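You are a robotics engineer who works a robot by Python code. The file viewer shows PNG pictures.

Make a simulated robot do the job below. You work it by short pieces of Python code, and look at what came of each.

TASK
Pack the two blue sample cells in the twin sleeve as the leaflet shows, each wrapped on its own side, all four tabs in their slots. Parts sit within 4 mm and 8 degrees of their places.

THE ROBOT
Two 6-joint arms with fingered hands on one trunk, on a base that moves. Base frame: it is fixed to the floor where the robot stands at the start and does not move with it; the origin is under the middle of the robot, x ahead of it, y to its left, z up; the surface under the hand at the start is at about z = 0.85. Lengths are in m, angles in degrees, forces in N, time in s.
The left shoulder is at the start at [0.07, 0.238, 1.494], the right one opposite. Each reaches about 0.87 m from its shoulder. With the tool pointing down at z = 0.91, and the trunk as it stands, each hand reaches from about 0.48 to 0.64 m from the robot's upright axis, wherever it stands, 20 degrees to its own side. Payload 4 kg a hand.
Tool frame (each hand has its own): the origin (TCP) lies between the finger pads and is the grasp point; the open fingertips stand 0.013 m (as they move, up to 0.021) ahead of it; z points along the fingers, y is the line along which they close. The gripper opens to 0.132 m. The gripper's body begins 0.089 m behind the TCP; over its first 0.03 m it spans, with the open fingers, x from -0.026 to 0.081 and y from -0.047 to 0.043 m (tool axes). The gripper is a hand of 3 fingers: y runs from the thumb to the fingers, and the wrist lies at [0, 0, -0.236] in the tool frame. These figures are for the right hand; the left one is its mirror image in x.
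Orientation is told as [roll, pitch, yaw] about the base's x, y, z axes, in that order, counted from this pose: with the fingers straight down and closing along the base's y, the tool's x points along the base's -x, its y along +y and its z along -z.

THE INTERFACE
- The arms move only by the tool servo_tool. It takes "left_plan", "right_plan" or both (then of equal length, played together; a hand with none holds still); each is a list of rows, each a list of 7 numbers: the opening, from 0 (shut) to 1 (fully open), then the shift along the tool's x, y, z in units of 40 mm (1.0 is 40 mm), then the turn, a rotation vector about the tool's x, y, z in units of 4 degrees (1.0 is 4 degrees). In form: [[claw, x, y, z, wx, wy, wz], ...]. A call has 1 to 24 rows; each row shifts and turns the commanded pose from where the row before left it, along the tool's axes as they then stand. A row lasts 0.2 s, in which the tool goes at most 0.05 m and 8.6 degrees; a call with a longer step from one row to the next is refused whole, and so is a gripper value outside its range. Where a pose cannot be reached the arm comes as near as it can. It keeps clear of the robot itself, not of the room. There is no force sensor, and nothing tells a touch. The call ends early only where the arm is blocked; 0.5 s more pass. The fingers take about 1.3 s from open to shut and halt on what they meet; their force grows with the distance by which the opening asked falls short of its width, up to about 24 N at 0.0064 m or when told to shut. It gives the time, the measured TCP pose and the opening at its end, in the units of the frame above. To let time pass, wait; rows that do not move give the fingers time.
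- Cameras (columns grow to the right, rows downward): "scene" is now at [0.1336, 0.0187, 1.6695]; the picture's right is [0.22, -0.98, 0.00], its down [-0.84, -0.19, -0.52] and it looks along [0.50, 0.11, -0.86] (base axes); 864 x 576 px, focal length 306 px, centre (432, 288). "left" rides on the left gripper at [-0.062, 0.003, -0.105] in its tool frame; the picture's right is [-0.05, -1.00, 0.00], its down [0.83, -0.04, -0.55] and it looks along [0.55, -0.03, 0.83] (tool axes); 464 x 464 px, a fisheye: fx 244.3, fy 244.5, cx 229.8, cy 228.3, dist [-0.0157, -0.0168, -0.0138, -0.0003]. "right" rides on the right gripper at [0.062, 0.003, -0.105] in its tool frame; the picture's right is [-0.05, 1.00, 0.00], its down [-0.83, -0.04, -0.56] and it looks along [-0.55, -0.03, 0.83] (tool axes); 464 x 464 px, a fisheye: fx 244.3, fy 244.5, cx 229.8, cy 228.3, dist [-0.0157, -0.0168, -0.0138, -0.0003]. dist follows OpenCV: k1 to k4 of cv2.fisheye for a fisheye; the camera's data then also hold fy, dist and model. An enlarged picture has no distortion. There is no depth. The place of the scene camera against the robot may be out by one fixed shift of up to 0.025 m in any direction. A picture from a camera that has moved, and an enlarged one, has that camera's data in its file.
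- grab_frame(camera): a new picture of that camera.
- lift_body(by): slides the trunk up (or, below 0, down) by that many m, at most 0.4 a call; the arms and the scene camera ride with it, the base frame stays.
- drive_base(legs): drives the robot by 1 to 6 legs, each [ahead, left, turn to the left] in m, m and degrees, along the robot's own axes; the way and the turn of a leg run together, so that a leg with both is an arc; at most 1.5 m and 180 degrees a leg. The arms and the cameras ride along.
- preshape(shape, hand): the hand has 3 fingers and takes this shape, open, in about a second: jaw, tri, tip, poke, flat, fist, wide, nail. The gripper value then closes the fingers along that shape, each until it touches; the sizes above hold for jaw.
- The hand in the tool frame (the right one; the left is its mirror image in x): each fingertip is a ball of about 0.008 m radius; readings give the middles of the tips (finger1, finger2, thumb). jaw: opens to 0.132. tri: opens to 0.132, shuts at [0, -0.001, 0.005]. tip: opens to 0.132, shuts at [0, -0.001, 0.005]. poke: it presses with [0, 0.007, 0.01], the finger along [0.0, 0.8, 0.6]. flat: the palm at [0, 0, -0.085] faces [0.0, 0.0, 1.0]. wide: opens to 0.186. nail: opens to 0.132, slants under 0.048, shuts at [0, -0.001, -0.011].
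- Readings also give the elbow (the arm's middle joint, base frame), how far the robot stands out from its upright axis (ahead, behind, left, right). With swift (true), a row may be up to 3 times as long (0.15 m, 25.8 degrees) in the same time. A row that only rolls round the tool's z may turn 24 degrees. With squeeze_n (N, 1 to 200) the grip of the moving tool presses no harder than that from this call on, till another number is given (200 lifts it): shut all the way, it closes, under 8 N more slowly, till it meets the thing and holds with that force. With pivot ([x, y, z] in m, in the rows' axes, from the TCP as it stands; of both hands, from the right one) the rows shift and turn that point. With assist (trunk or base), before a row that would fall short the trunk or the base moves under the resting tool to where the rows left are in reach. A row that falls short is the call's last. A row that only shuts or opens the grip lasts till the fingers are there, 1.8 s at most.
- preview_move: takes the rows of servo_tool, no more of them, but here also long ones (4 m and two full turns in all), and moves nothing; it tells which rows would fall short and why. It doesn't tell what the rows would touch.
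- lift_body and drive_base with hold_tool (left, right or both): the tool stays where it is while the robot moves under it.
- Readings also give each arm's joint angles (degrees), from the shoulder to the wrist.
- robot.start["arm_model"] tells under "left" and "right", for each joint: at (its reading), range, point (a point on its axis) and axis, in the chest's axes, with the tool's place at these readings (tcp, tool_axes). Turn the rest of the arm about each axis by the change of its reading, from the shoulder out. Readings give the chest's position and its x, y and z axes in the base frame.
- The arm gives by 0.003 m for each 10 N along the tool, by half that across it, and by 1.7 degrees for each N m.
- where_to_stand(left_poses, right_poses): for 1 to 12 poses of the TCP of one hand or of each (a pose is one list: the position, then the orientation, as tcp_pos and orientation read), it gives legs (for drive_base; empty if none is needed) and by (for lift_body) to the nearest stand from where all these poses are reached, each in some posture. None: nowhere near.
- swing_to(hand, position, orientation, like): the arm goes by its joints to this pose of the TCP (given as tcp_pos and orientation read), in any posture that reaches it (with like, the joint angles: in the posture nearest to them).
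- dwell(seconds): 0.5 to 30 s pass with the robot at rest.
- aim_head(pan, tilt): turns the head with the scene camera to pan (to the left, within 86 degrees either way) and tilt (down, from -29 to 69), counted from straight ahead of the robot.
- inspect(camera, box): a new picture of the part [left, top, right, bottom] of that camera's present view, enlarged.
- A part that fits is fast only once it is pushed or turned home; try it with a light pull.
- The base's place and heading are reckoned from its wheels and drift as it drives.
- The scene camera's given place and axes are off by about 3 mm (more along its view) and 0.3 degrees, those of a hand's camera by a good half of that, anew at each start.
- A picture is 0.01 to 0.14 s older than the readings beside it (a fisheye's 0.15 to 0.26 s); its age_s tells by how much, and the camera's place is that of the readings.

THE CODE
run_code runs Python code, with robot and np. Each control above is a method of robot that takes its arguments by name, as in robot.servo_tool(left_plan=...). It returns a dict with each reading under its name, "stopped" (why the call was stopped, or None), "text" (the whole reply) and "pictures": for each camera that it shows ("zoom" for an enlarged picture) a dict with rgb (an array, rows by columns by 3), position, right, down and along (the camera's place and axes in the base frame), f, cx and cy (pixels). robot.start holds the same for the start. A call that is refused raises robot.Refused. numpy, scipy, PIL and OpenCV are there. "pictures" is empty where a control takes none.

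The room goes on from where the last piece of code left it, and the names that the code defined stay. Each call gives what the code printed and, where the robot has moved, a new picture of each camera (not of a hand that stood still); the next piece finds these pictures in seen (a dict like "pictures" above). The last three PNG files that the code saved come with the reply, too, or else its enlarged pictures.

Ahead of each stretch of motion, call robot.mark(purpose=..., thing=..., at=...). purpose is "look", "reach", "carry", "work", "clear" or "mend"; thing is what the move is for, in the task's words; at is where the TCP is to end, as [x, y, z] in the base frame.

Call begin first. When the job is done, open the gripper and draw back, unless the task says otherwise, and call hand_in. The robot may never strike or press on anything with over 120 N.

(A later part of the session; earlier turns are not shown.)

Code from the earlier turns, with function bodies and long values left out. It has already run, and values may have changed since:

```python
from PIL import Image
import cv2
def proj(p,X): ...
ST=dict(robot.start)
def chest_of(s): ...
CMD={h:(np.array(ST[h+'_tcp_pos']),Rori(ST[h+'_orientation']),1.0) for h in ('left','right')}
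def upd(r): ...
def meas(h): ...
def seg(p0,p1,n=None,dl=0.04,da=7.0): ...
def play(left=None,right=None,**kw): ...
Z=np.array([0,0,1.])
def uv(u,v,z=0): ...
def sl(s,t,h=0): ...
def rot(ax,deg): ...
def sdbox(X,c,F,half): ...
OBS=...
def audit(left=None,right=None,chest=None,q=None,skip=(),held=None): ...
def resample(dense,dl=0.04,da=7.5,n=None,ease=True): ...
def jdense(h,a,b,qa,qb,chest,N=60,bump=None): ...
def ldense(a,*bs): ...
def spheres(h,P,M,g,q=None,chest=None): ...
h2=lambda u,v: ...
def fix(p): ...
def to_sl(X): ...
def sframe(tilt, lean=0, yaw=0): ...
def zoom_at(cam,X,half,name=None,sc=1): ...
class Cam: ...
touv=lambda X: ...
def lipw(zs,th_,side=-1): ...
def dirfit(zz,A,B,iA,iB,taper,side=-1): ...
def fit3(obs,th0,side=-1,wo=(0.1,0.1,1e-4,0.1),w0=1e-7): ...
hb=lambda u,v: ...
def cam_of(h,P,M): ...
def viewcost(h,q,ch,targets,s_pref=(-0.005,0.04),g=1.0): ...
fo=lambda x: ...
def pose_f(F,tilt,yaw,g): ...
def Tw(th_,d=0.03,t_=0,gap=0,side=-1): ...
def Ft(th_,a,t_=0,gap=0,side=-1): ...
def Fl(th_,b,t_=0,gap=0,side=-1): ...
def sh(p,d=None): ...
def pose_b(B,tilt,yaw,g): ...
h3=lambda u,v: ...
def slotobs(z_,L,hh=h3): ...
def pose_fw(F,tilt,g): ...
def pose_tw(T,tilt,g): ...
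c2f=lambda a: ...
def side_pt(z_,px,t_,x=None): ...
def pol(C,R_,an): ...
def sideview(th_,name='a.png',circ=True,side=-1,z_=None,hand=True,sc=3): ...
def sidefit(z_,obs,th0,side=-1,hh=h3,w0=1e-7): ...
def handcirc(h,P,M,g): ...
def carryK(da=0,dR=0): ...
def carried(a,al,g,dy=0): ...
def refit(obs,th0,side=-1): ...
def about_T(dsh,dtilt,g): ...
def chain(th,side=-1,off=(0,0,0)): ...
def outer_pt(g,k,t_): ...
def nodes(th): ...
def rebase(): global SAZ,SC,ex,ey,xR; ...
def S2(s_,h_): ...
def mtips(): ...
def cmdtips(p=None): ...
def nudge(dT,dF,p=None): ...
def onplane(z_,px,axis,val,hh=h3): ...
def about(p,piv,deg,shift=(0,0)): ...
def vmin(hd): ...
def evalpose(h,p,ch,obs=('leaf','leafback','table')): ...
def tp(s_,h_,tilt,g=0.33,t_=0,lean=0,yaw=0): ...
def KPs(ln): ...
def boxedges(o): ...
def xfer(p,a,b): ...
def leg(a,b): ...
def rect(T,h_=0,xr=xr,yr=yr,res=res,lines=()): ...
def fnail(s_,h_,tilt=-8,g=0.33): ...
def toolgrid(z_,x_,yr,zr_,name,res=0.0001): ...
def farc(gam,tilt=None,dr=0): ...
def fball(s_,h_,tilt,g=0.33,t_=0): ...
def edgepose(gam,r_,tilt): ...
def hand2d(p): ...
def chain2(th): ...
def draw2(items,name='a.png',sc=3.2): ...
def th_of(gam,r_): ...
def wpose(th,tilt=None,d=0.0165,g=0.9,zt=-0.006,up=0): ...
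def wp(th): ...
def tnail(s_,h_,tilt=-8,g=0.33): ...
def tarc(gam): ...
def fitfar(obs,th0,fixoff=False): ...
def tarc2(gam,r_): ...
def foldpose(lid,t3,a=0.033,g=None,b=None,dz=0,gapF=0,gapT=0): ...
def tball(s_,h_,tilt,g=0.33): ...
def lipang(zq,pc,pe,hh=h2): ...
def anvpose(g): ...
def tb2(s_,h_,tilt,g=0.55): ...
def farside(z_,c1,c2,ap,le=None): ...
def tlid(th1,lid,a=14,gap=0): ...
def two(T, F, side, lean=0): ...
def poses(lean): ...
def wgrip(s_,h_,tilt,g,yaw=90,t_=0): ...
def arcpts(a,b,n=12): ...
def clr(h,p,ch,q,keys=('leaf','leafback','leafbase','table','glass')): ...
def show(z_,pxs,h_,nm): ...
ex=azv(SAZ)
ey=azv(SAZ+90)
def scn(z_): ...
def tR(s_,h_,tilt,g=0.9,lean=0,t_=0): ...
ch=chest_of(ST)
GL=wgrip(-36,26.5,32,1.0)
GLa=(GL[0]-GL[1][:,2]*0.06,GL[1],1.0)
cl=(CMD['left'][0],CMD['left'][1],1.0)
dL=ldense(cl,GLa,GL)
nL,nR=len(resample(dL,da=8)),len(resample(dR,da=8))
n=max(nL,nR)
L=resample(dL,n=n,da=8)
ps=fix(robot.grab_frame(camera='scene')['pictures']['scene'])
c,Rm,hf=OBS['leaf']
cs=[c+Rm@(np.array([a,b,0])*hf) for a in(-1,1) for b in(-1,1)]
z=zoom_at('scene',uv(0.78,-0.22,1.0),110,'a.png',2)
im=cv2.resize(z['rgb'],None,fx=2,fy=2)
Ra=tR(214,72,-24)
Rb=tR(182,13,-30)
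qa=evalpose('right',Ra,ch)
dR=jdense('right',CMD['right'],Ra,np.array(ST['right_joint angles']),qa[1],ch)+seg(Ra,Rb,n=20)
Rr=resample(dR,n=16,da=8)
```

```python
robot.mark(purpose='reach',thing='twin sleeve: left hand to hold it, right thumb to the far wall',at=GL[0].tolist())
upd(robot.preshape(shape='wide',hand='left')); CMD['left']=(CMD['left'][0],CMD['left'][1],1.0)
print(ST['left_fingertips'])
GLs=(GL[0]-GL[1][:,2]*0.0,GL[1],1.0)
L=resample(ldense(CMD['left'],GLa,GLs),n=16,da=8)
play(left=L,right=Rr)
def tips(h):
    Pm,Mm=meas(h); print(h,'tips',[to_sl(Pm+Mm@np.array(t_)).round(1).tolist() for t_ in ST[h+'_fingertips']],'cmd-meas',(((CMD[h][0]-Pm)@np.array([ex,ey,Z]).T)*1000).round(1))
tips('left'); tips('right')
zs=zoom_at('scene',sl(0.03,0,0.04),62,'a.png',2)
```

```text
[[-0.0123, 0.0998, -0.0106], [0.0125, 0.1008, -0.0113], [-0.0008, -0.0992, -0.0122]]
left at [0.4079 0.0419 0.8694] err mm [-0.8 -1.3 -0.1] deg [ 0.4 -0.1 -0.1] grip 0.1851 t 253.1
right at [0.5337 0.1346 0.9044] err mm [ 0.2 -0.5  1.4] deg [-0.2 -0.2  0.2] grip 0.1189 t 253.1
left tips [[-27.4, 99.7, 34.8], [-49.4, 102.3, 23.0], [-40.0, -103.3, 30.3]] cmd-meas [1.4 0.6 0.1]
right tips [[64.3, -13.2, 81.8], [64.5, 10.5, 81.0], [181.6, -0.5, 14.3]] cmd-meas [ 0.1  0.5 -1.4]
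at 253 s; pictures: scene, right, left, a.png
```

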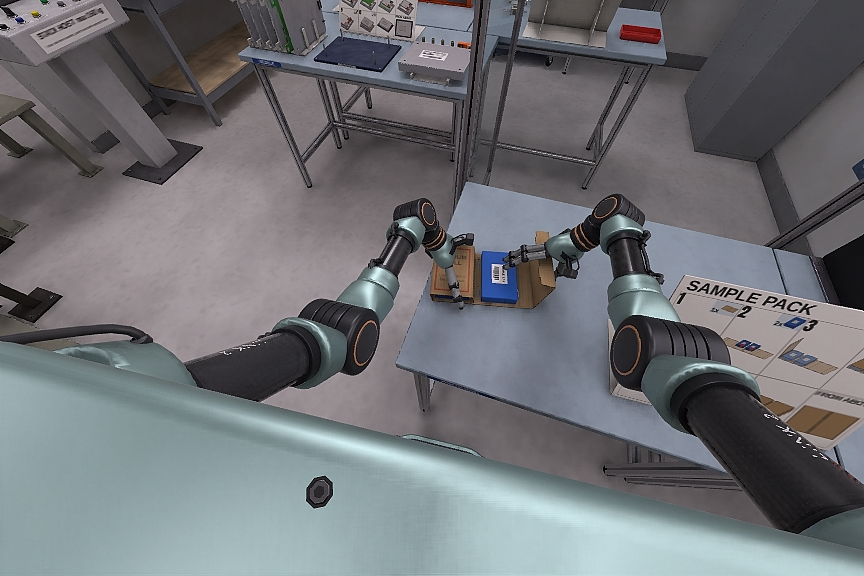

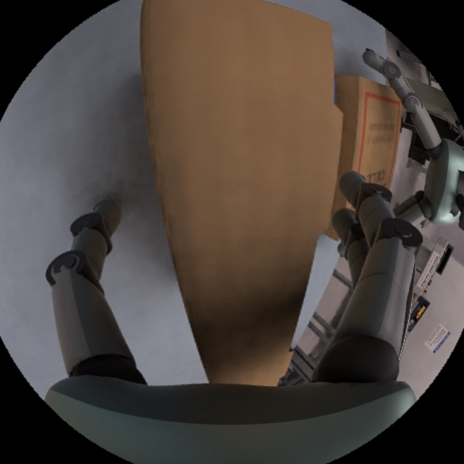

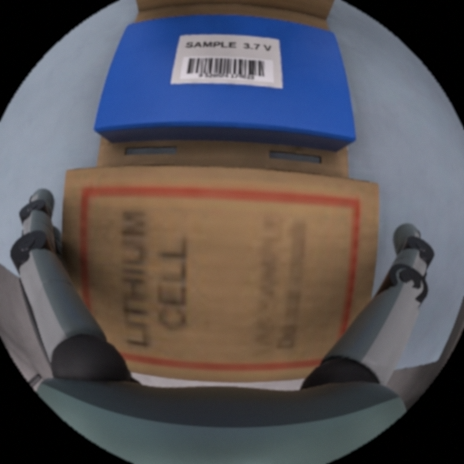

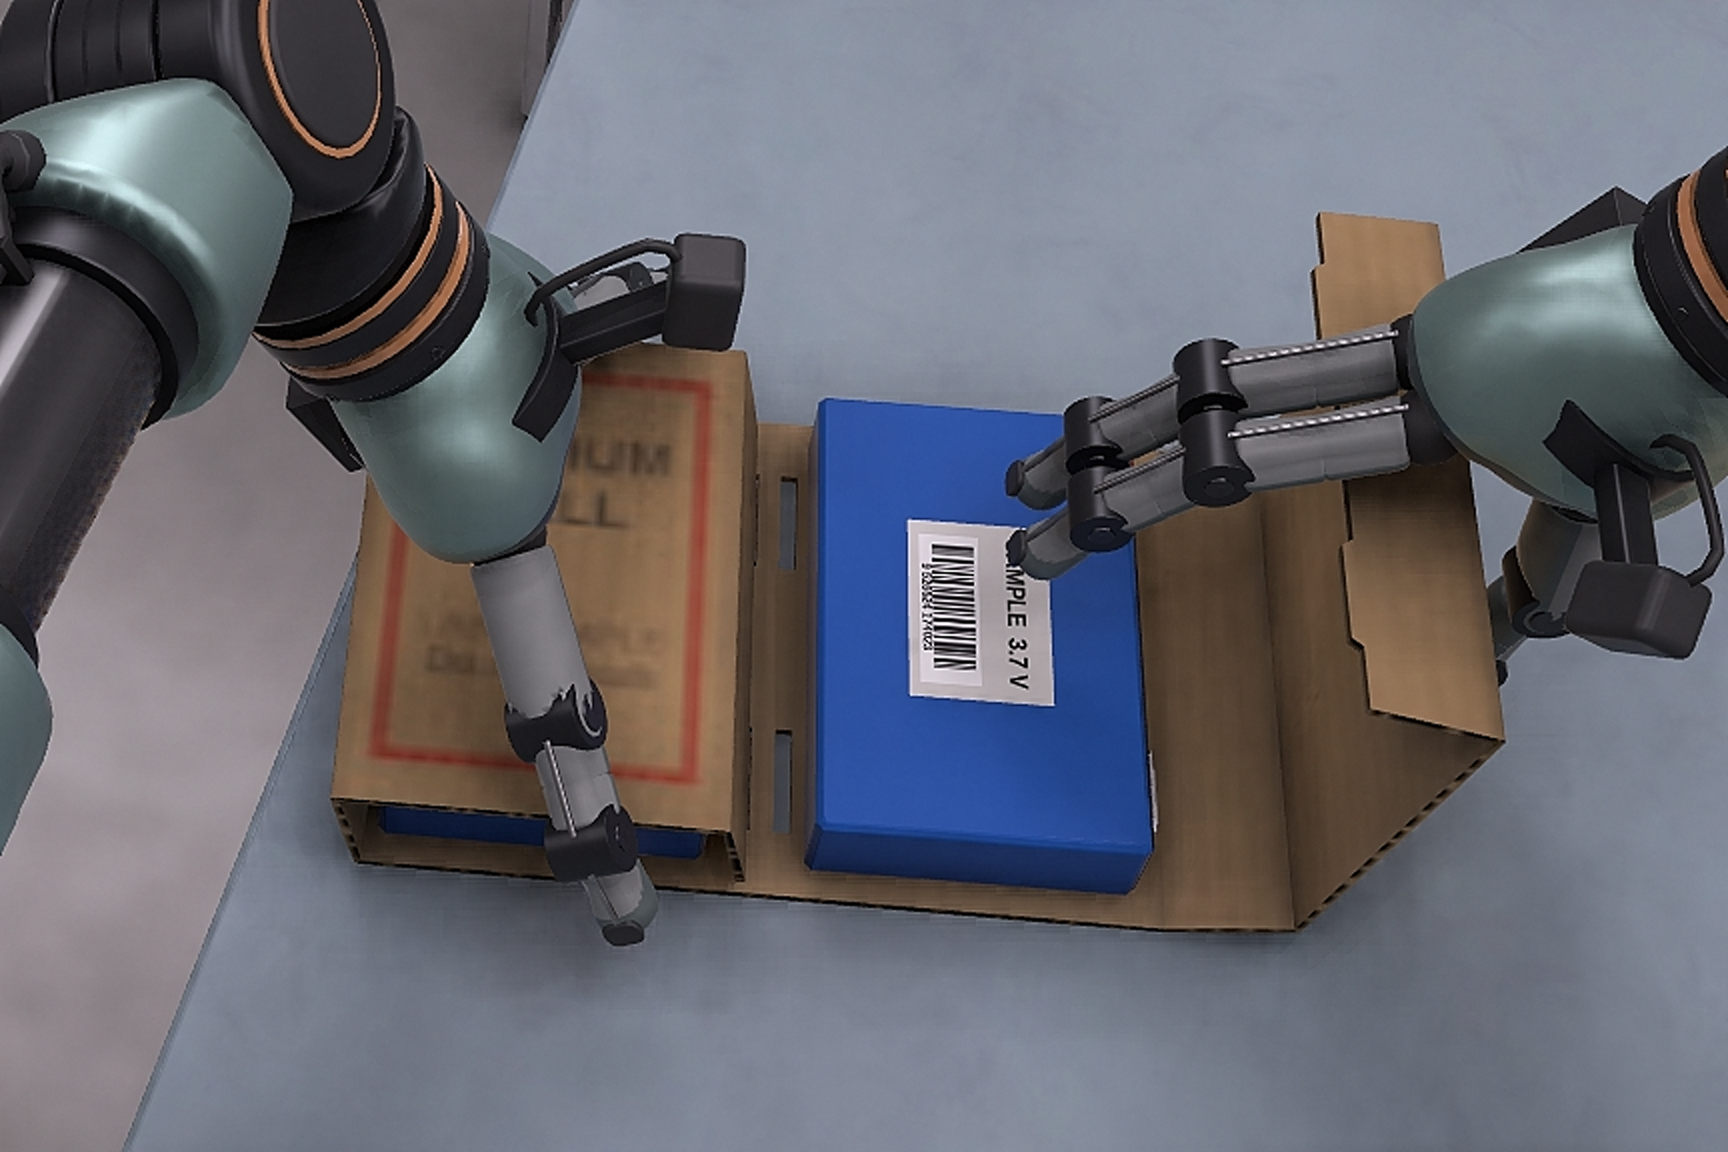

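```python
P,M,_=CMD['left']
GL2=(P-M[:,2]*0.005+ey*0.0017,M,1.0)
robot.mark(purpose='reach',thing='twin sleeve, held by its closed lid',at=GL2[0].tolist())
play(left=[(GL2[0],M,0.95),(GL2[0],M,0.80)])
tips('left'); print(ST['left_fingertips'])
zs=zoom_at('scene',sl(-0.04,-0.06,0.03),30,'a.png',2)
zl=Cam('left').at(sl(-0.03,0.085,0.03),50,'b.png',2)
zl=Cam('left').at(sl(-0.035,-0.085,0.03),50,'c.png',2)
```

```text
left at [0.4037 0.0428 0.8743] err mm [-1.9 -0.2  0.5] deg [ 0.2 -0.1 -0.1] grip 0.1695 t 255.2
left tips [[-26.9, 92.8, 33.4], [-48.9, 96.8, 21.9], [-38.6, -88.9, 27.7]] cmd-meas [ 1.6 -1.  -0.5]
[[-0.0123, 0.0902, -0.0057], [0.0125, 0.0941, -0.0077], [0.0002, -0.0916, -0.0071]]
at 255 s; pictures: scene, left, a.png, b.png, c.png
```

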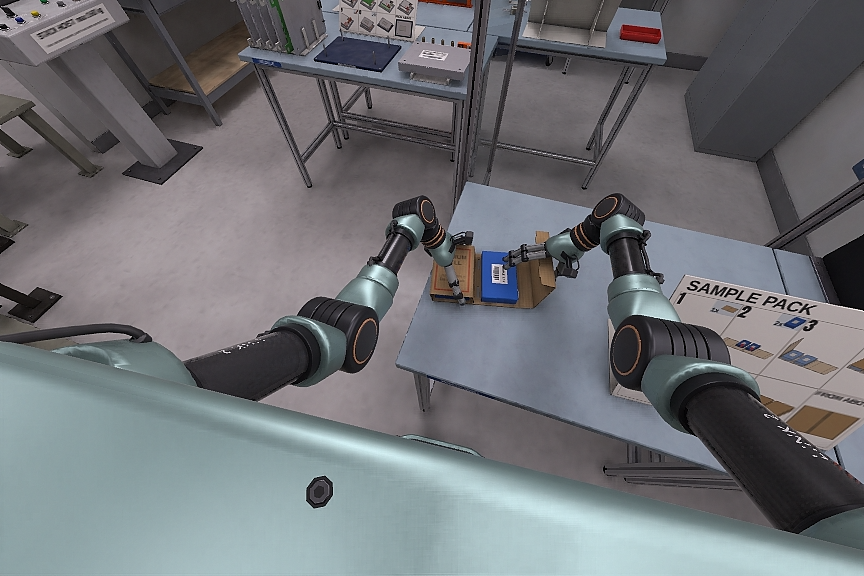

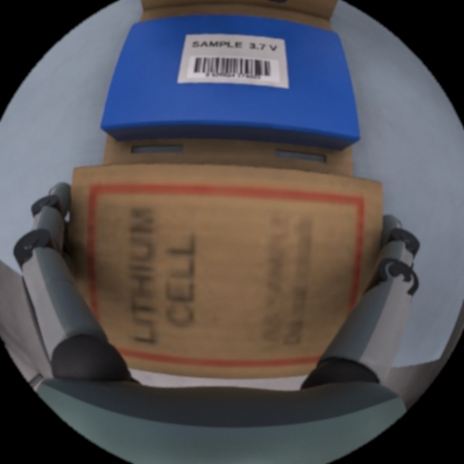

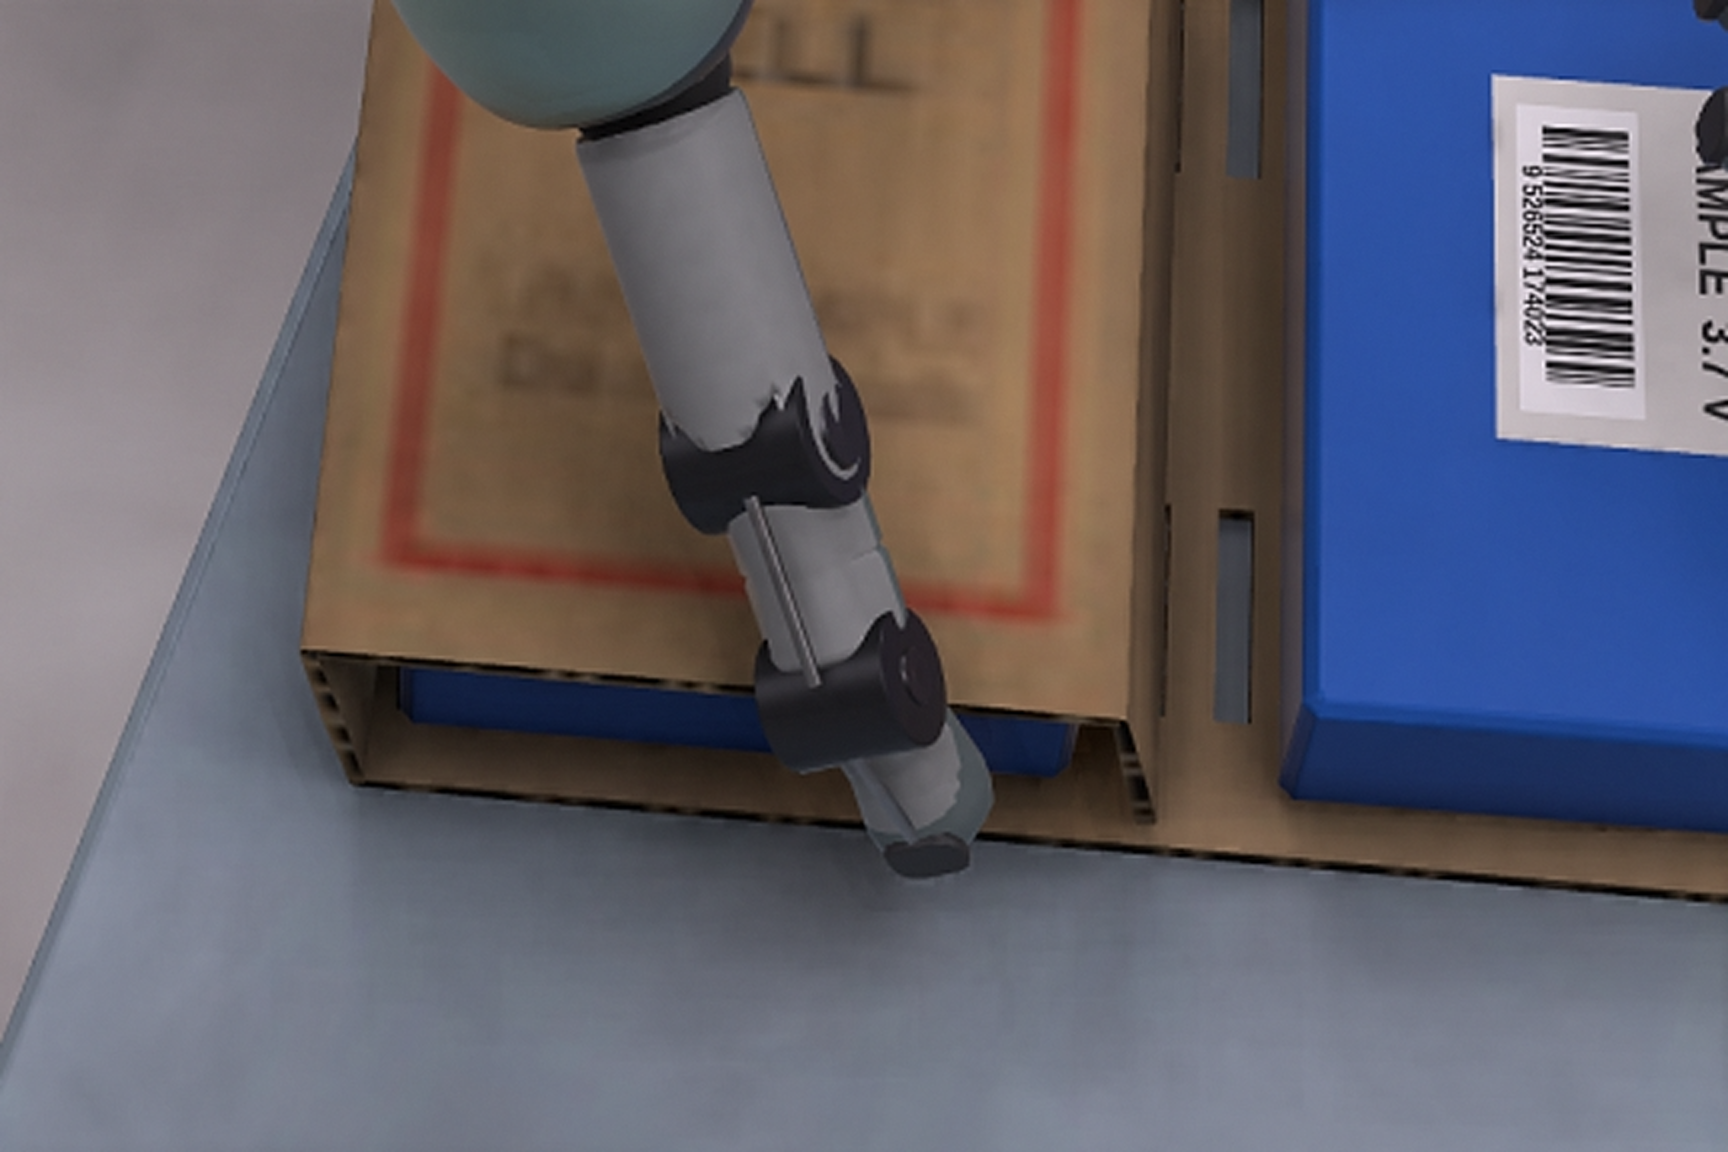

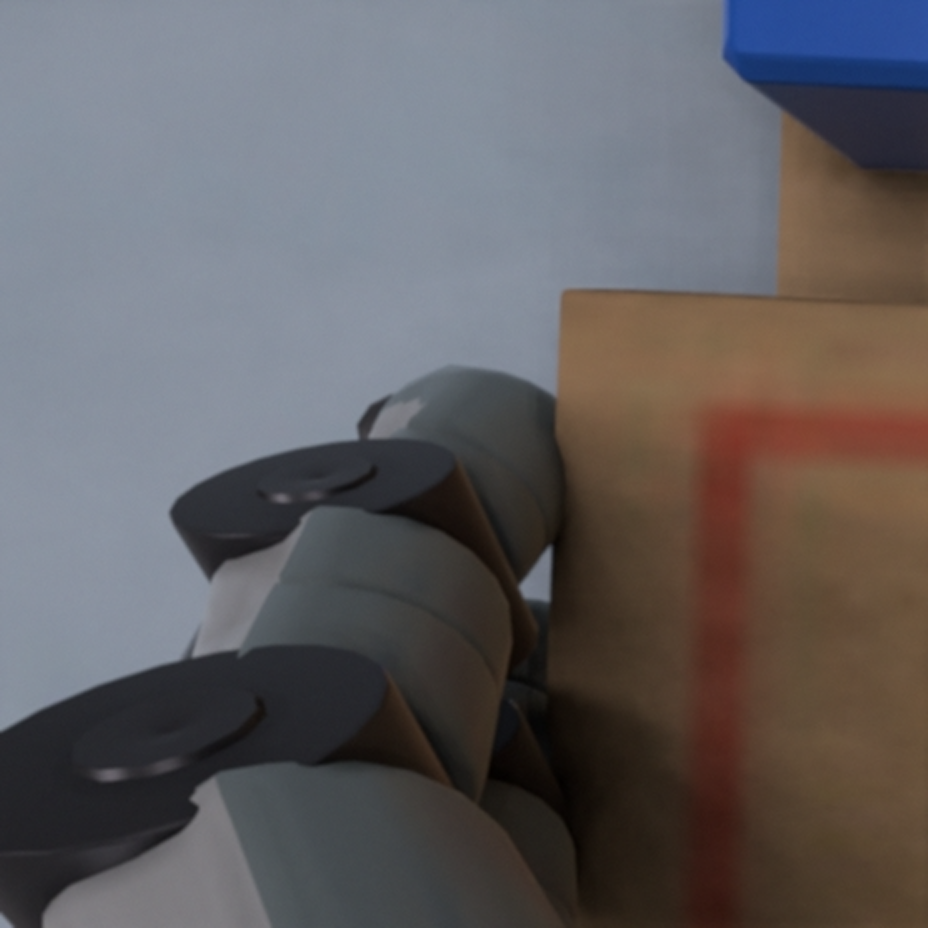

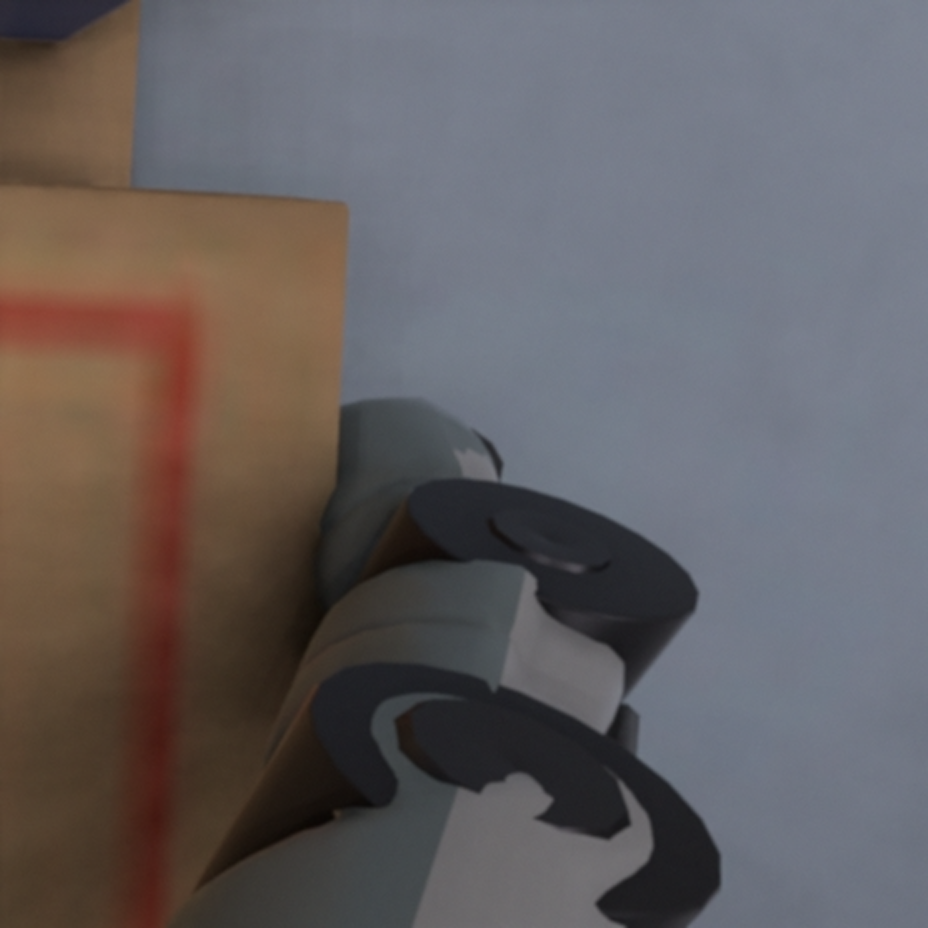

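```python
PL,ML,gL=CMD['left']
def pol(Rr_,a,tilt,g=0.9): return tR(112.5+Rr_*np.cos(np.radians(a)),-1.5+Rr_*np.sin(np.radians(a)),tilt,g)
Rr=[tR(170,10,-30),tR(159,9,-30),tR(152,9,-30),tR(148,9.5,-30),pol(37,23,-30),pol(37,30,-30),pol(37,37,-30)]
L=[(PL-Z*d/1000,ML,gL) for d in (2,4,6,7,7,7,7)]
audit(left=L,right=Rr)
robot.mark(purpose='work',thing='far flap wall',at=Rr[-1][0].tolist())
play(left=L,right=Rr)
tips('left'); tips('right')
zs=zoom_at('scene',sl(0.05,-0.02,0.04),56,'a.png',2)
```

```text
left 7 rows; unreachable 0 margin 13.1 maxstep 1.0 end q [ 33.  -9.   0.  49.  25. -76.   7.]
  clear {'table': -0.001, 'glass': 0.32, 'leaf': 0.366, 'leafback': 0.407, 'leafbase': 0.36, 'cellN': -0.021, 'cellF': 0.027, 'flapF': 0.144, 'packN': -0.027}
right 7 rows; unreachable 0 margin 13.3 maxstep 1.0 end q [ 41.  -3.   0.  44.  27. -88. -96.]
  clear {'table': 0.004, 'glass': 0.271, 'leaf': 0.046, 'leafback': 0.126, 'leafbase': 0.177, 'cellN': 0.059, 'cellF': 0.028, 'flapF': -0.03, 'packN': 0.046}
  arm-arm 0.046 at row 6
left at [0.4044 0.0457 0.8727] err mm [-1.2  2.7  5.9] deg [ 0.3  0.3 -0.1] grip 0.1705 t 257.1
right at [0.5058 0.1136 0.9077] err mm [ 4.5  2.2 -3.1] deg [ 0.1 -0.6  0.1] grip 0.119 t 257.1
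left tips [[-24.6, 94.7, 32.3], [-46.7, 98.7, 21.0], [-36.3, -87.1, 25.7]] cmd-meas [-0.6 -2.9 -5.9]
right tips [[29.1, -13.5, 84.6], [29.3, 10.2, 83.8], [152.0, -1.3, 16.9]] cmd-meas [-4.9  0.9  3.1]
at 257 s; pictures: scene, right, a.png
```

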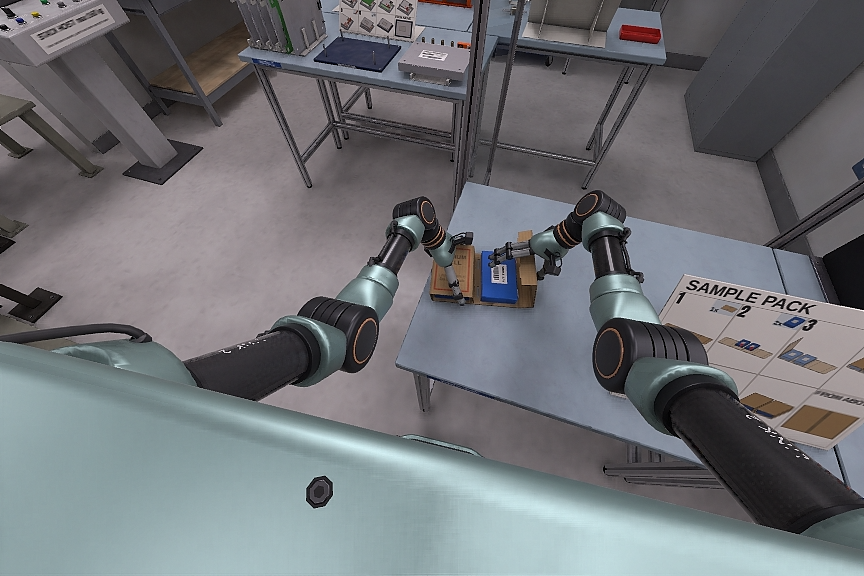

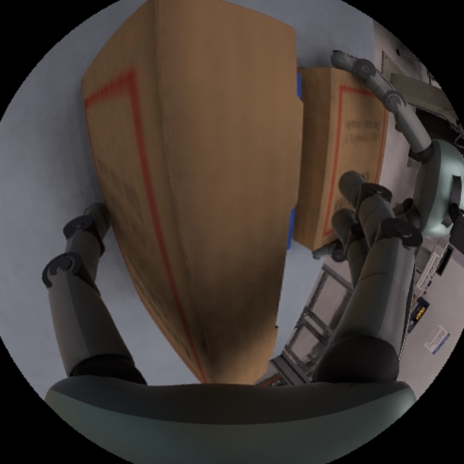

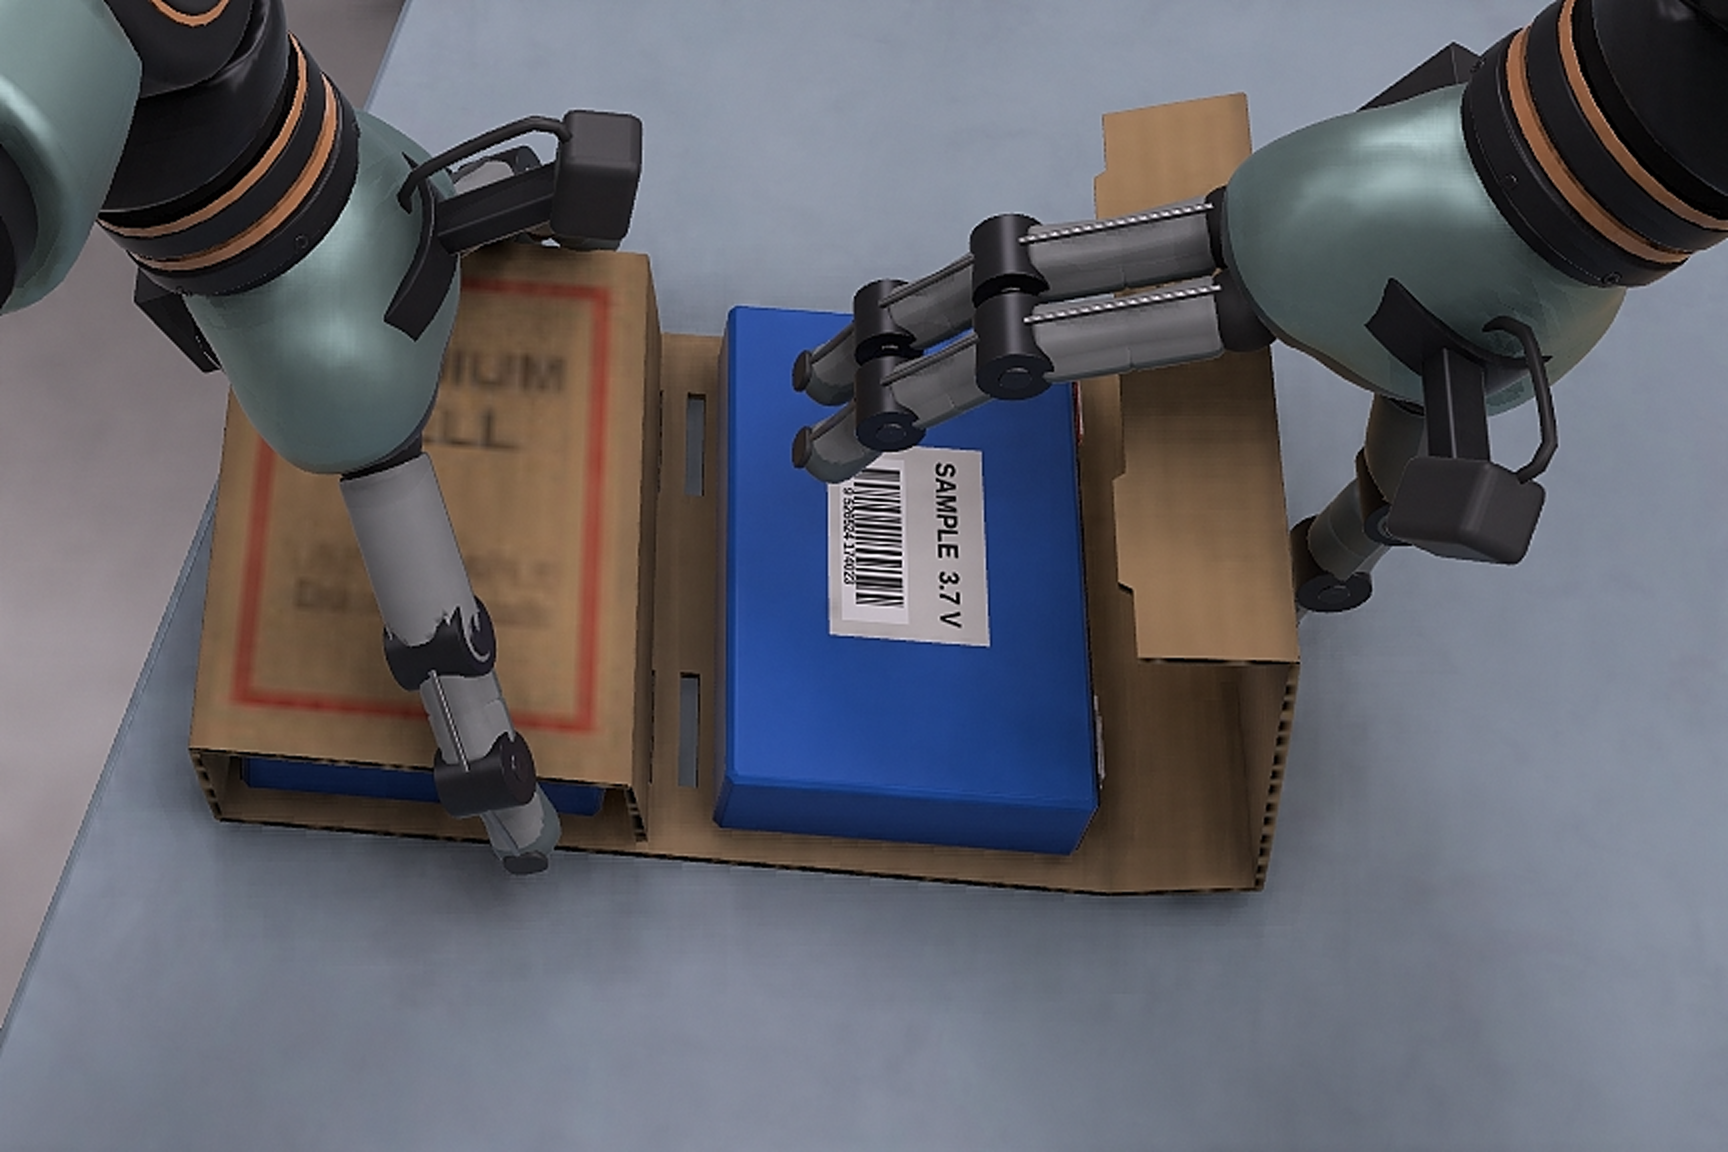

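```python
def farside(z_,*pp):
    q=scn(z_); p=[onplane(q,x,'t',-0.0825 if i<3 else -0.080,h2) for i,x in enumerate(pp)]
    an=[np.degrees(np.arctan2(b[2]-a[2],b[0]-a[0]))%360 for a,b in zip(p[:-1],p[1:])]; L=[np.hypot(b[2]-a[2],b[0]-a[0]) for a,b in zip(p[:-1],p[1:])]
    print('pts',[x[[0,2]].tolist() for x in p],'abs',np.round(an,1),'rel',np.round(np.diff([0]+an),1),'len',np.round(L,1))
farside(zs,(1108,894),(1260,888),(1293,662),(1139,659))
za=zoom_at('scene',sl(0.125,-0.07,0.01),17,'a.png',2)
zr=Cam('right').at(sl(0.15,0.0,0.01),50,'b.png',2)
zl=Cam('left').at(sl(0.11,0.0,0.01),70,'c.png',2)
```

```text
pts [[111.2, -1.3], [146.2, 8.2], [124.5, 111.8], [93.0, 104.2]] abs [ 15.2 101.8 193.6] rel [15.2 86.6 91.7] len [ 36.3 105.8  32.4]
at 257 s; pictures: a.png, b.png, c.png
```

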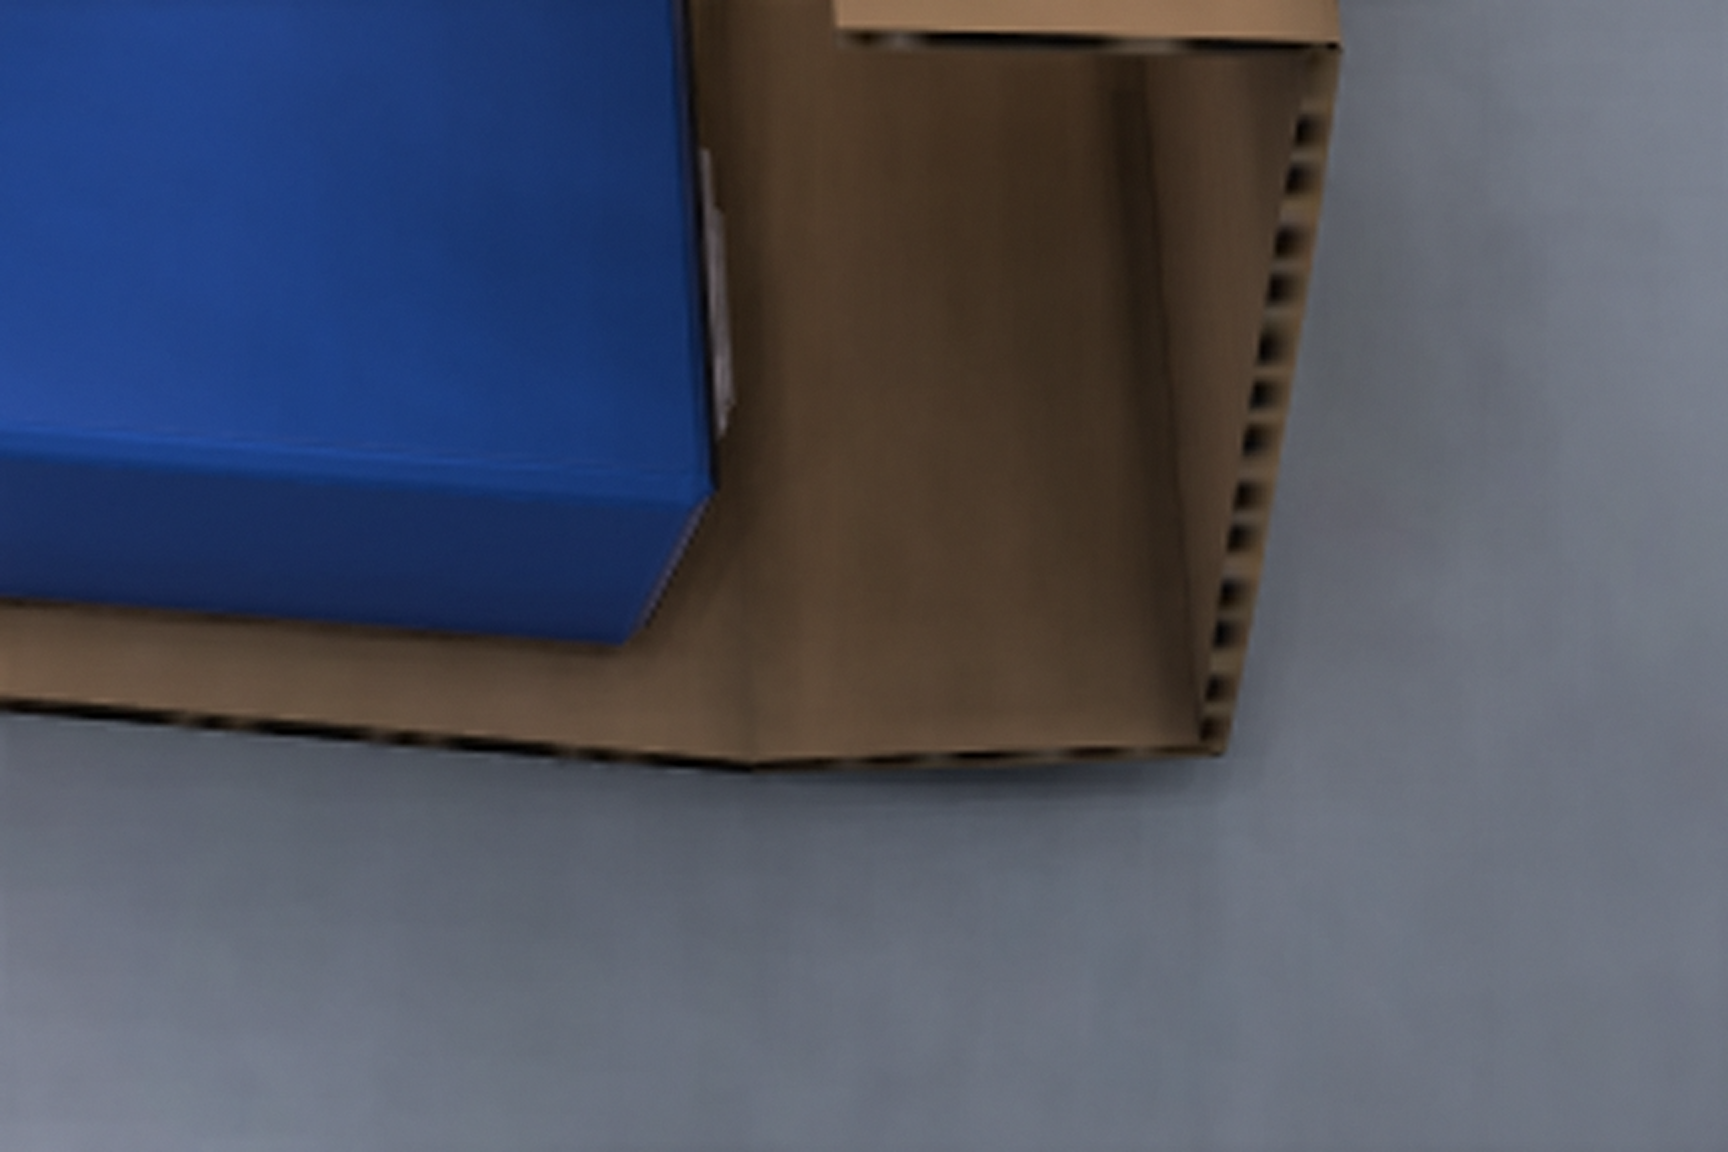

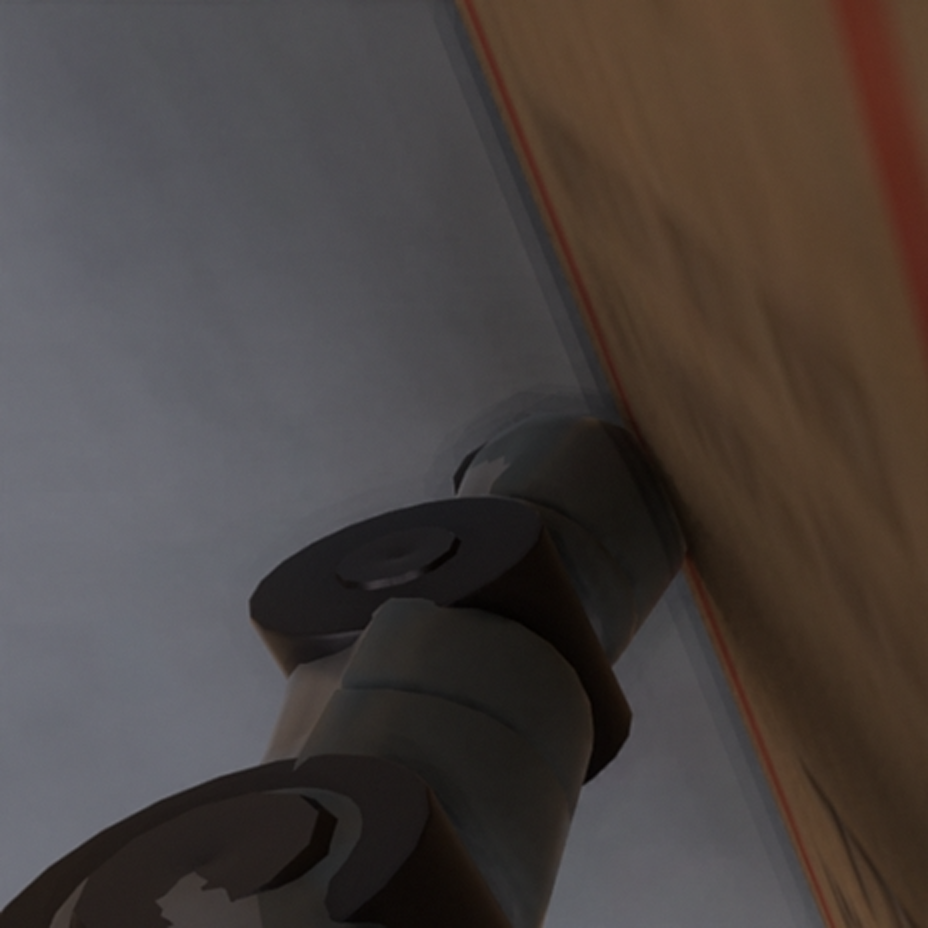

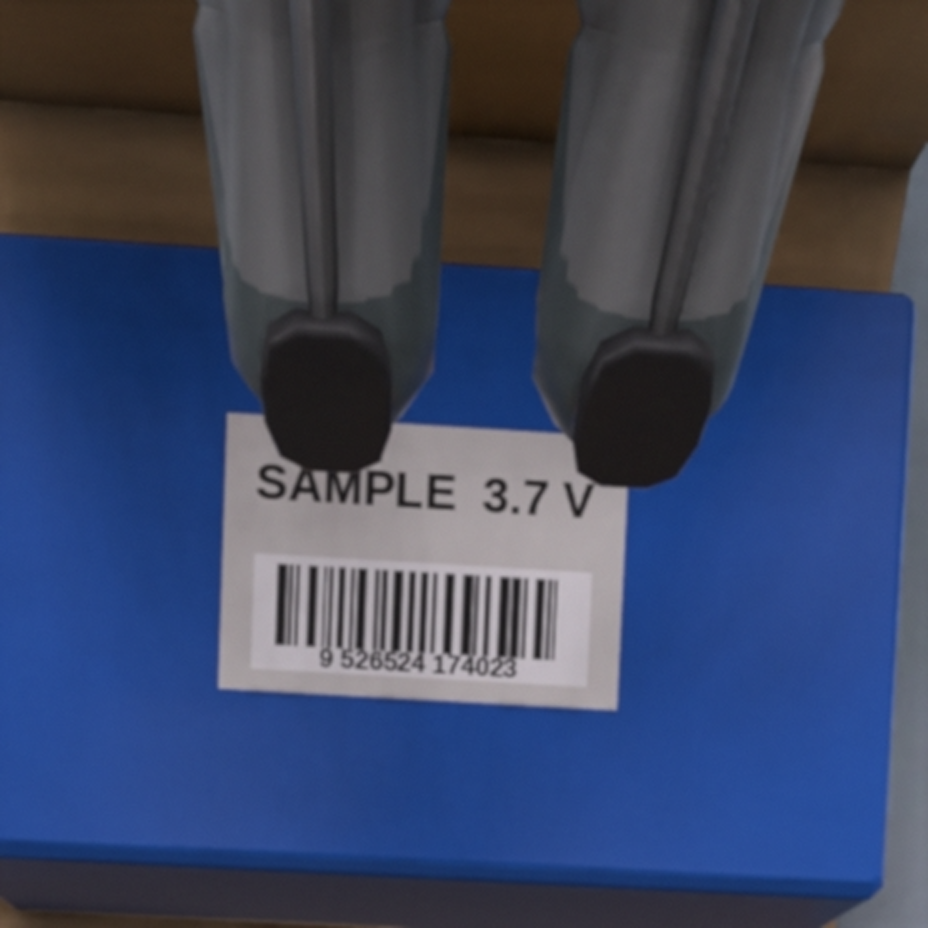

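```python
import linecache,re
ks=sorted([k for k in linecache.cache if re.fullmatch(r'code\d+',k)],key=lambda k:int(k[4:]))
print(len(ks),ks[0],ks[-1])
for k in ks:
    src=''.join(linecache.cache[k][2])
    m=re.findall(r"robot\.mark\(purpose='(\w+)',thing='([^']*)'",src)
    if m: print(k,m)
```

```text
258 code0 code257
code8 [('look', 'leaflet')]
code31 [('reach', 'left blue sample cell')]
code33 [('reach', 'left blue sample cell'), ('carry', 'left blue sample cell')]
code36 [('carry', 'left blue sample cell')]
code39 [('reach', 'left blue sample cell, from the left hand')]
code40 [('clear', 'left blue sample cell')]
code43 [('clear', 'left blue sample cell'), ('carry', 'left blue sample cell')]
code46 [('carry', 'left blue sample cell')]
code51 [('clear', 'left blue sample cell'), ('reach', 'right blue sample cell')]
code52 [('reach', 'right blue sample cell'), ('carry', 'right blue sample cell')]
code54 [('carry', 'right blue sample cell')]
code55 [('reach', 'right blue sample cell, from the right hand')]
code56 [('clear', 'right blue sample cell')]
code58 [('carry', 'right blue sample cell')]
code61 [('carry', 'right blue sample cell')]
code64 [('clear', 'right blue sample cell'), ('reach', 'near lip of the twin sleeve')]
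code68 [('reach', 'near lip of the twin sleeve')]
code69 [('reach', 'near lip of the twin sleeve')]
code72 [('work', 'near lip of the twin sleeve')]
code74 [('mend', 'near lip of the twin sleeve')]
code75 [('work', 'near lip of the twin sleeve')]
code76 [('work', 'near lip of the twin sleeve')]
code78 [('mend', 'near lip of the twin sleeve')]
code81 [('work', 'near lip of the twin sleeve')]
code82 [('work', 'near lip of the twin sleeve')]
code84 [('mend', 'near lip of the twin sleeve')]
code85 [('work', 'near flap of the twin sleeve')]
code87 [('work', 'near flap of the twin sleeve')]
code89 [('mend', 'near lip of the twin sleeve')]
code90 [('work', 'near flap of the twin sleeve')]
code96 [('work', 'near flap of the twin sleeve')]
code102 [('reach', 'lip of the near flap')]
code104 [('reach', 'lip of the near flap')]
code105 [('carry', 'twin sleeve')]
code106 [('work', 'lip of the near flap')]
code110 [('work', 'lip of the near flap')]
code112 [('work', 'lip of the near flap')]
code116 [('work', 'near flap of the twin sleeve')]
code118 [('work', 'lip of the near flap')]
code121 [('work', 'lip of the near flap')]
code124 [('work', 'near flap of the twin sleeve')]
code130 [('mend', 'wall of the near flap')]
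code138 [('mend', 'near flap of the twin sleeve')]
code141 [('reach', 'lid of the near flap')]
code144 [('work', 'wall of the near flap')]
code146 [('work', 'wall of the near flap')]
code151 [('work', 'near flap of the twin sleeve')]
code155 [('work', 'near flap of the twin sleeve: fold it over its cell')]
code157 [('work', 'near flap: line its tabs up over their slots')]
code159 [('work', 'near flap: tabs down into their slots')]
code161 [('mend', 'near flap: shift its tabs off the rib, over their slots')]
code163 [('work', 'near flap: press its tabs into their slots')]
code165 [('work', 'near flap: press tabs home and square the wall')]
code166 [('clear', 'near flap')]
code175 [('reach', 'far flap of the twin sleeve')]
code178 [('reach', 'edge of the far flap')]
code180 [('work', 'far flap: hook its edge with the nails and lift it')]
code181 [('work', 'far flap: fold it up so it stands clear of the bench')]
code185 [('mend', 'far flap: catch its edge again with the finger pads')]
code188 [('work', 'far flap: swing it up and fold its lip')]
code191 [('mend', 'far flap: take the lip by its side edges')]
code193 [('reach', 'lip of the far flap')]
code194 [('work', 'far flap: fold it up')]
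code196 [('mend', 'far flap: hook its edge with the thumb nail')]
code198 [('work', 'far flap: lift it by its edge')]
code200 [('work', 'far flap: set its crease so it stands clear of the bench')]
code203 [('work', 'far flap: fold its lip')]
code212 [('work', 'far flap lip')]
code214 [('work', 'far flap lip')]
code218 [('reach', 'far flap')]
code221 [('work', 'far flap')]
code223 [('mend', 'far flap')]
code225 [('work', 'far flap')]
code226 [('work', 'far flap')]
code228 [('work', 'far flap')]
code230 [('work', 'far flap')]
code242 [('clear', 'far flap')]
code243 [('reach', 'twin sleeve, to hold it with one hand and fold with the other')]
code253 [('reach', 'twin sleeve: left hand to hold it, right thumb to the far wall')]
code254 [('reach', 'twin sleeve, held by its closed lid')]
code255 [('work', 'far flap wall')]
at 257 s; pictures: none, as the robot has not moved
```

```python
Rr=[tR(138,22.5,-30),tR(134,25,-30),tR(133,27.5,-30)]
L=[(PL-Z*d/1000,ML,gL) for d in (8,9,9)]
robot.mark(purpose='work',thing='far flap wall',at=Rr[-1][0].tolist())
play(left=L,right=Rr)
tips('left'); tips('right')
zs=zoom_at('scene',sl(0.05,-0.02,0.04),56,'a.png',2)
```

```text
left at [0.4048 0.0437 0.8715] err mm [-0.8  0.7  6.7] deg [ 0.5  0.4 -0.1] grip 0.17 t 258.1
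right at [0.5002 0.1091 0.9176] err mm [6.2 3.1 0.1] deg [ 0.6 -0.9  0. ] grip 0.1184 t 258.1
left tips [[-25.5, 92.8, 31.5], [-47.4, 97.3, 21.1], [-37.1, -88.9, 24.0]] cmd-meas [ 0.2 -1.  -6.7]
right tips [[21.6, -13.8, 93.8], [21.9, 9.9, 93.1], [139.3, -1.1, 28.6]] cmd-meas [-6.8  1.2 -0.1]
at 258 s; pictures: scene, right, a.png
```

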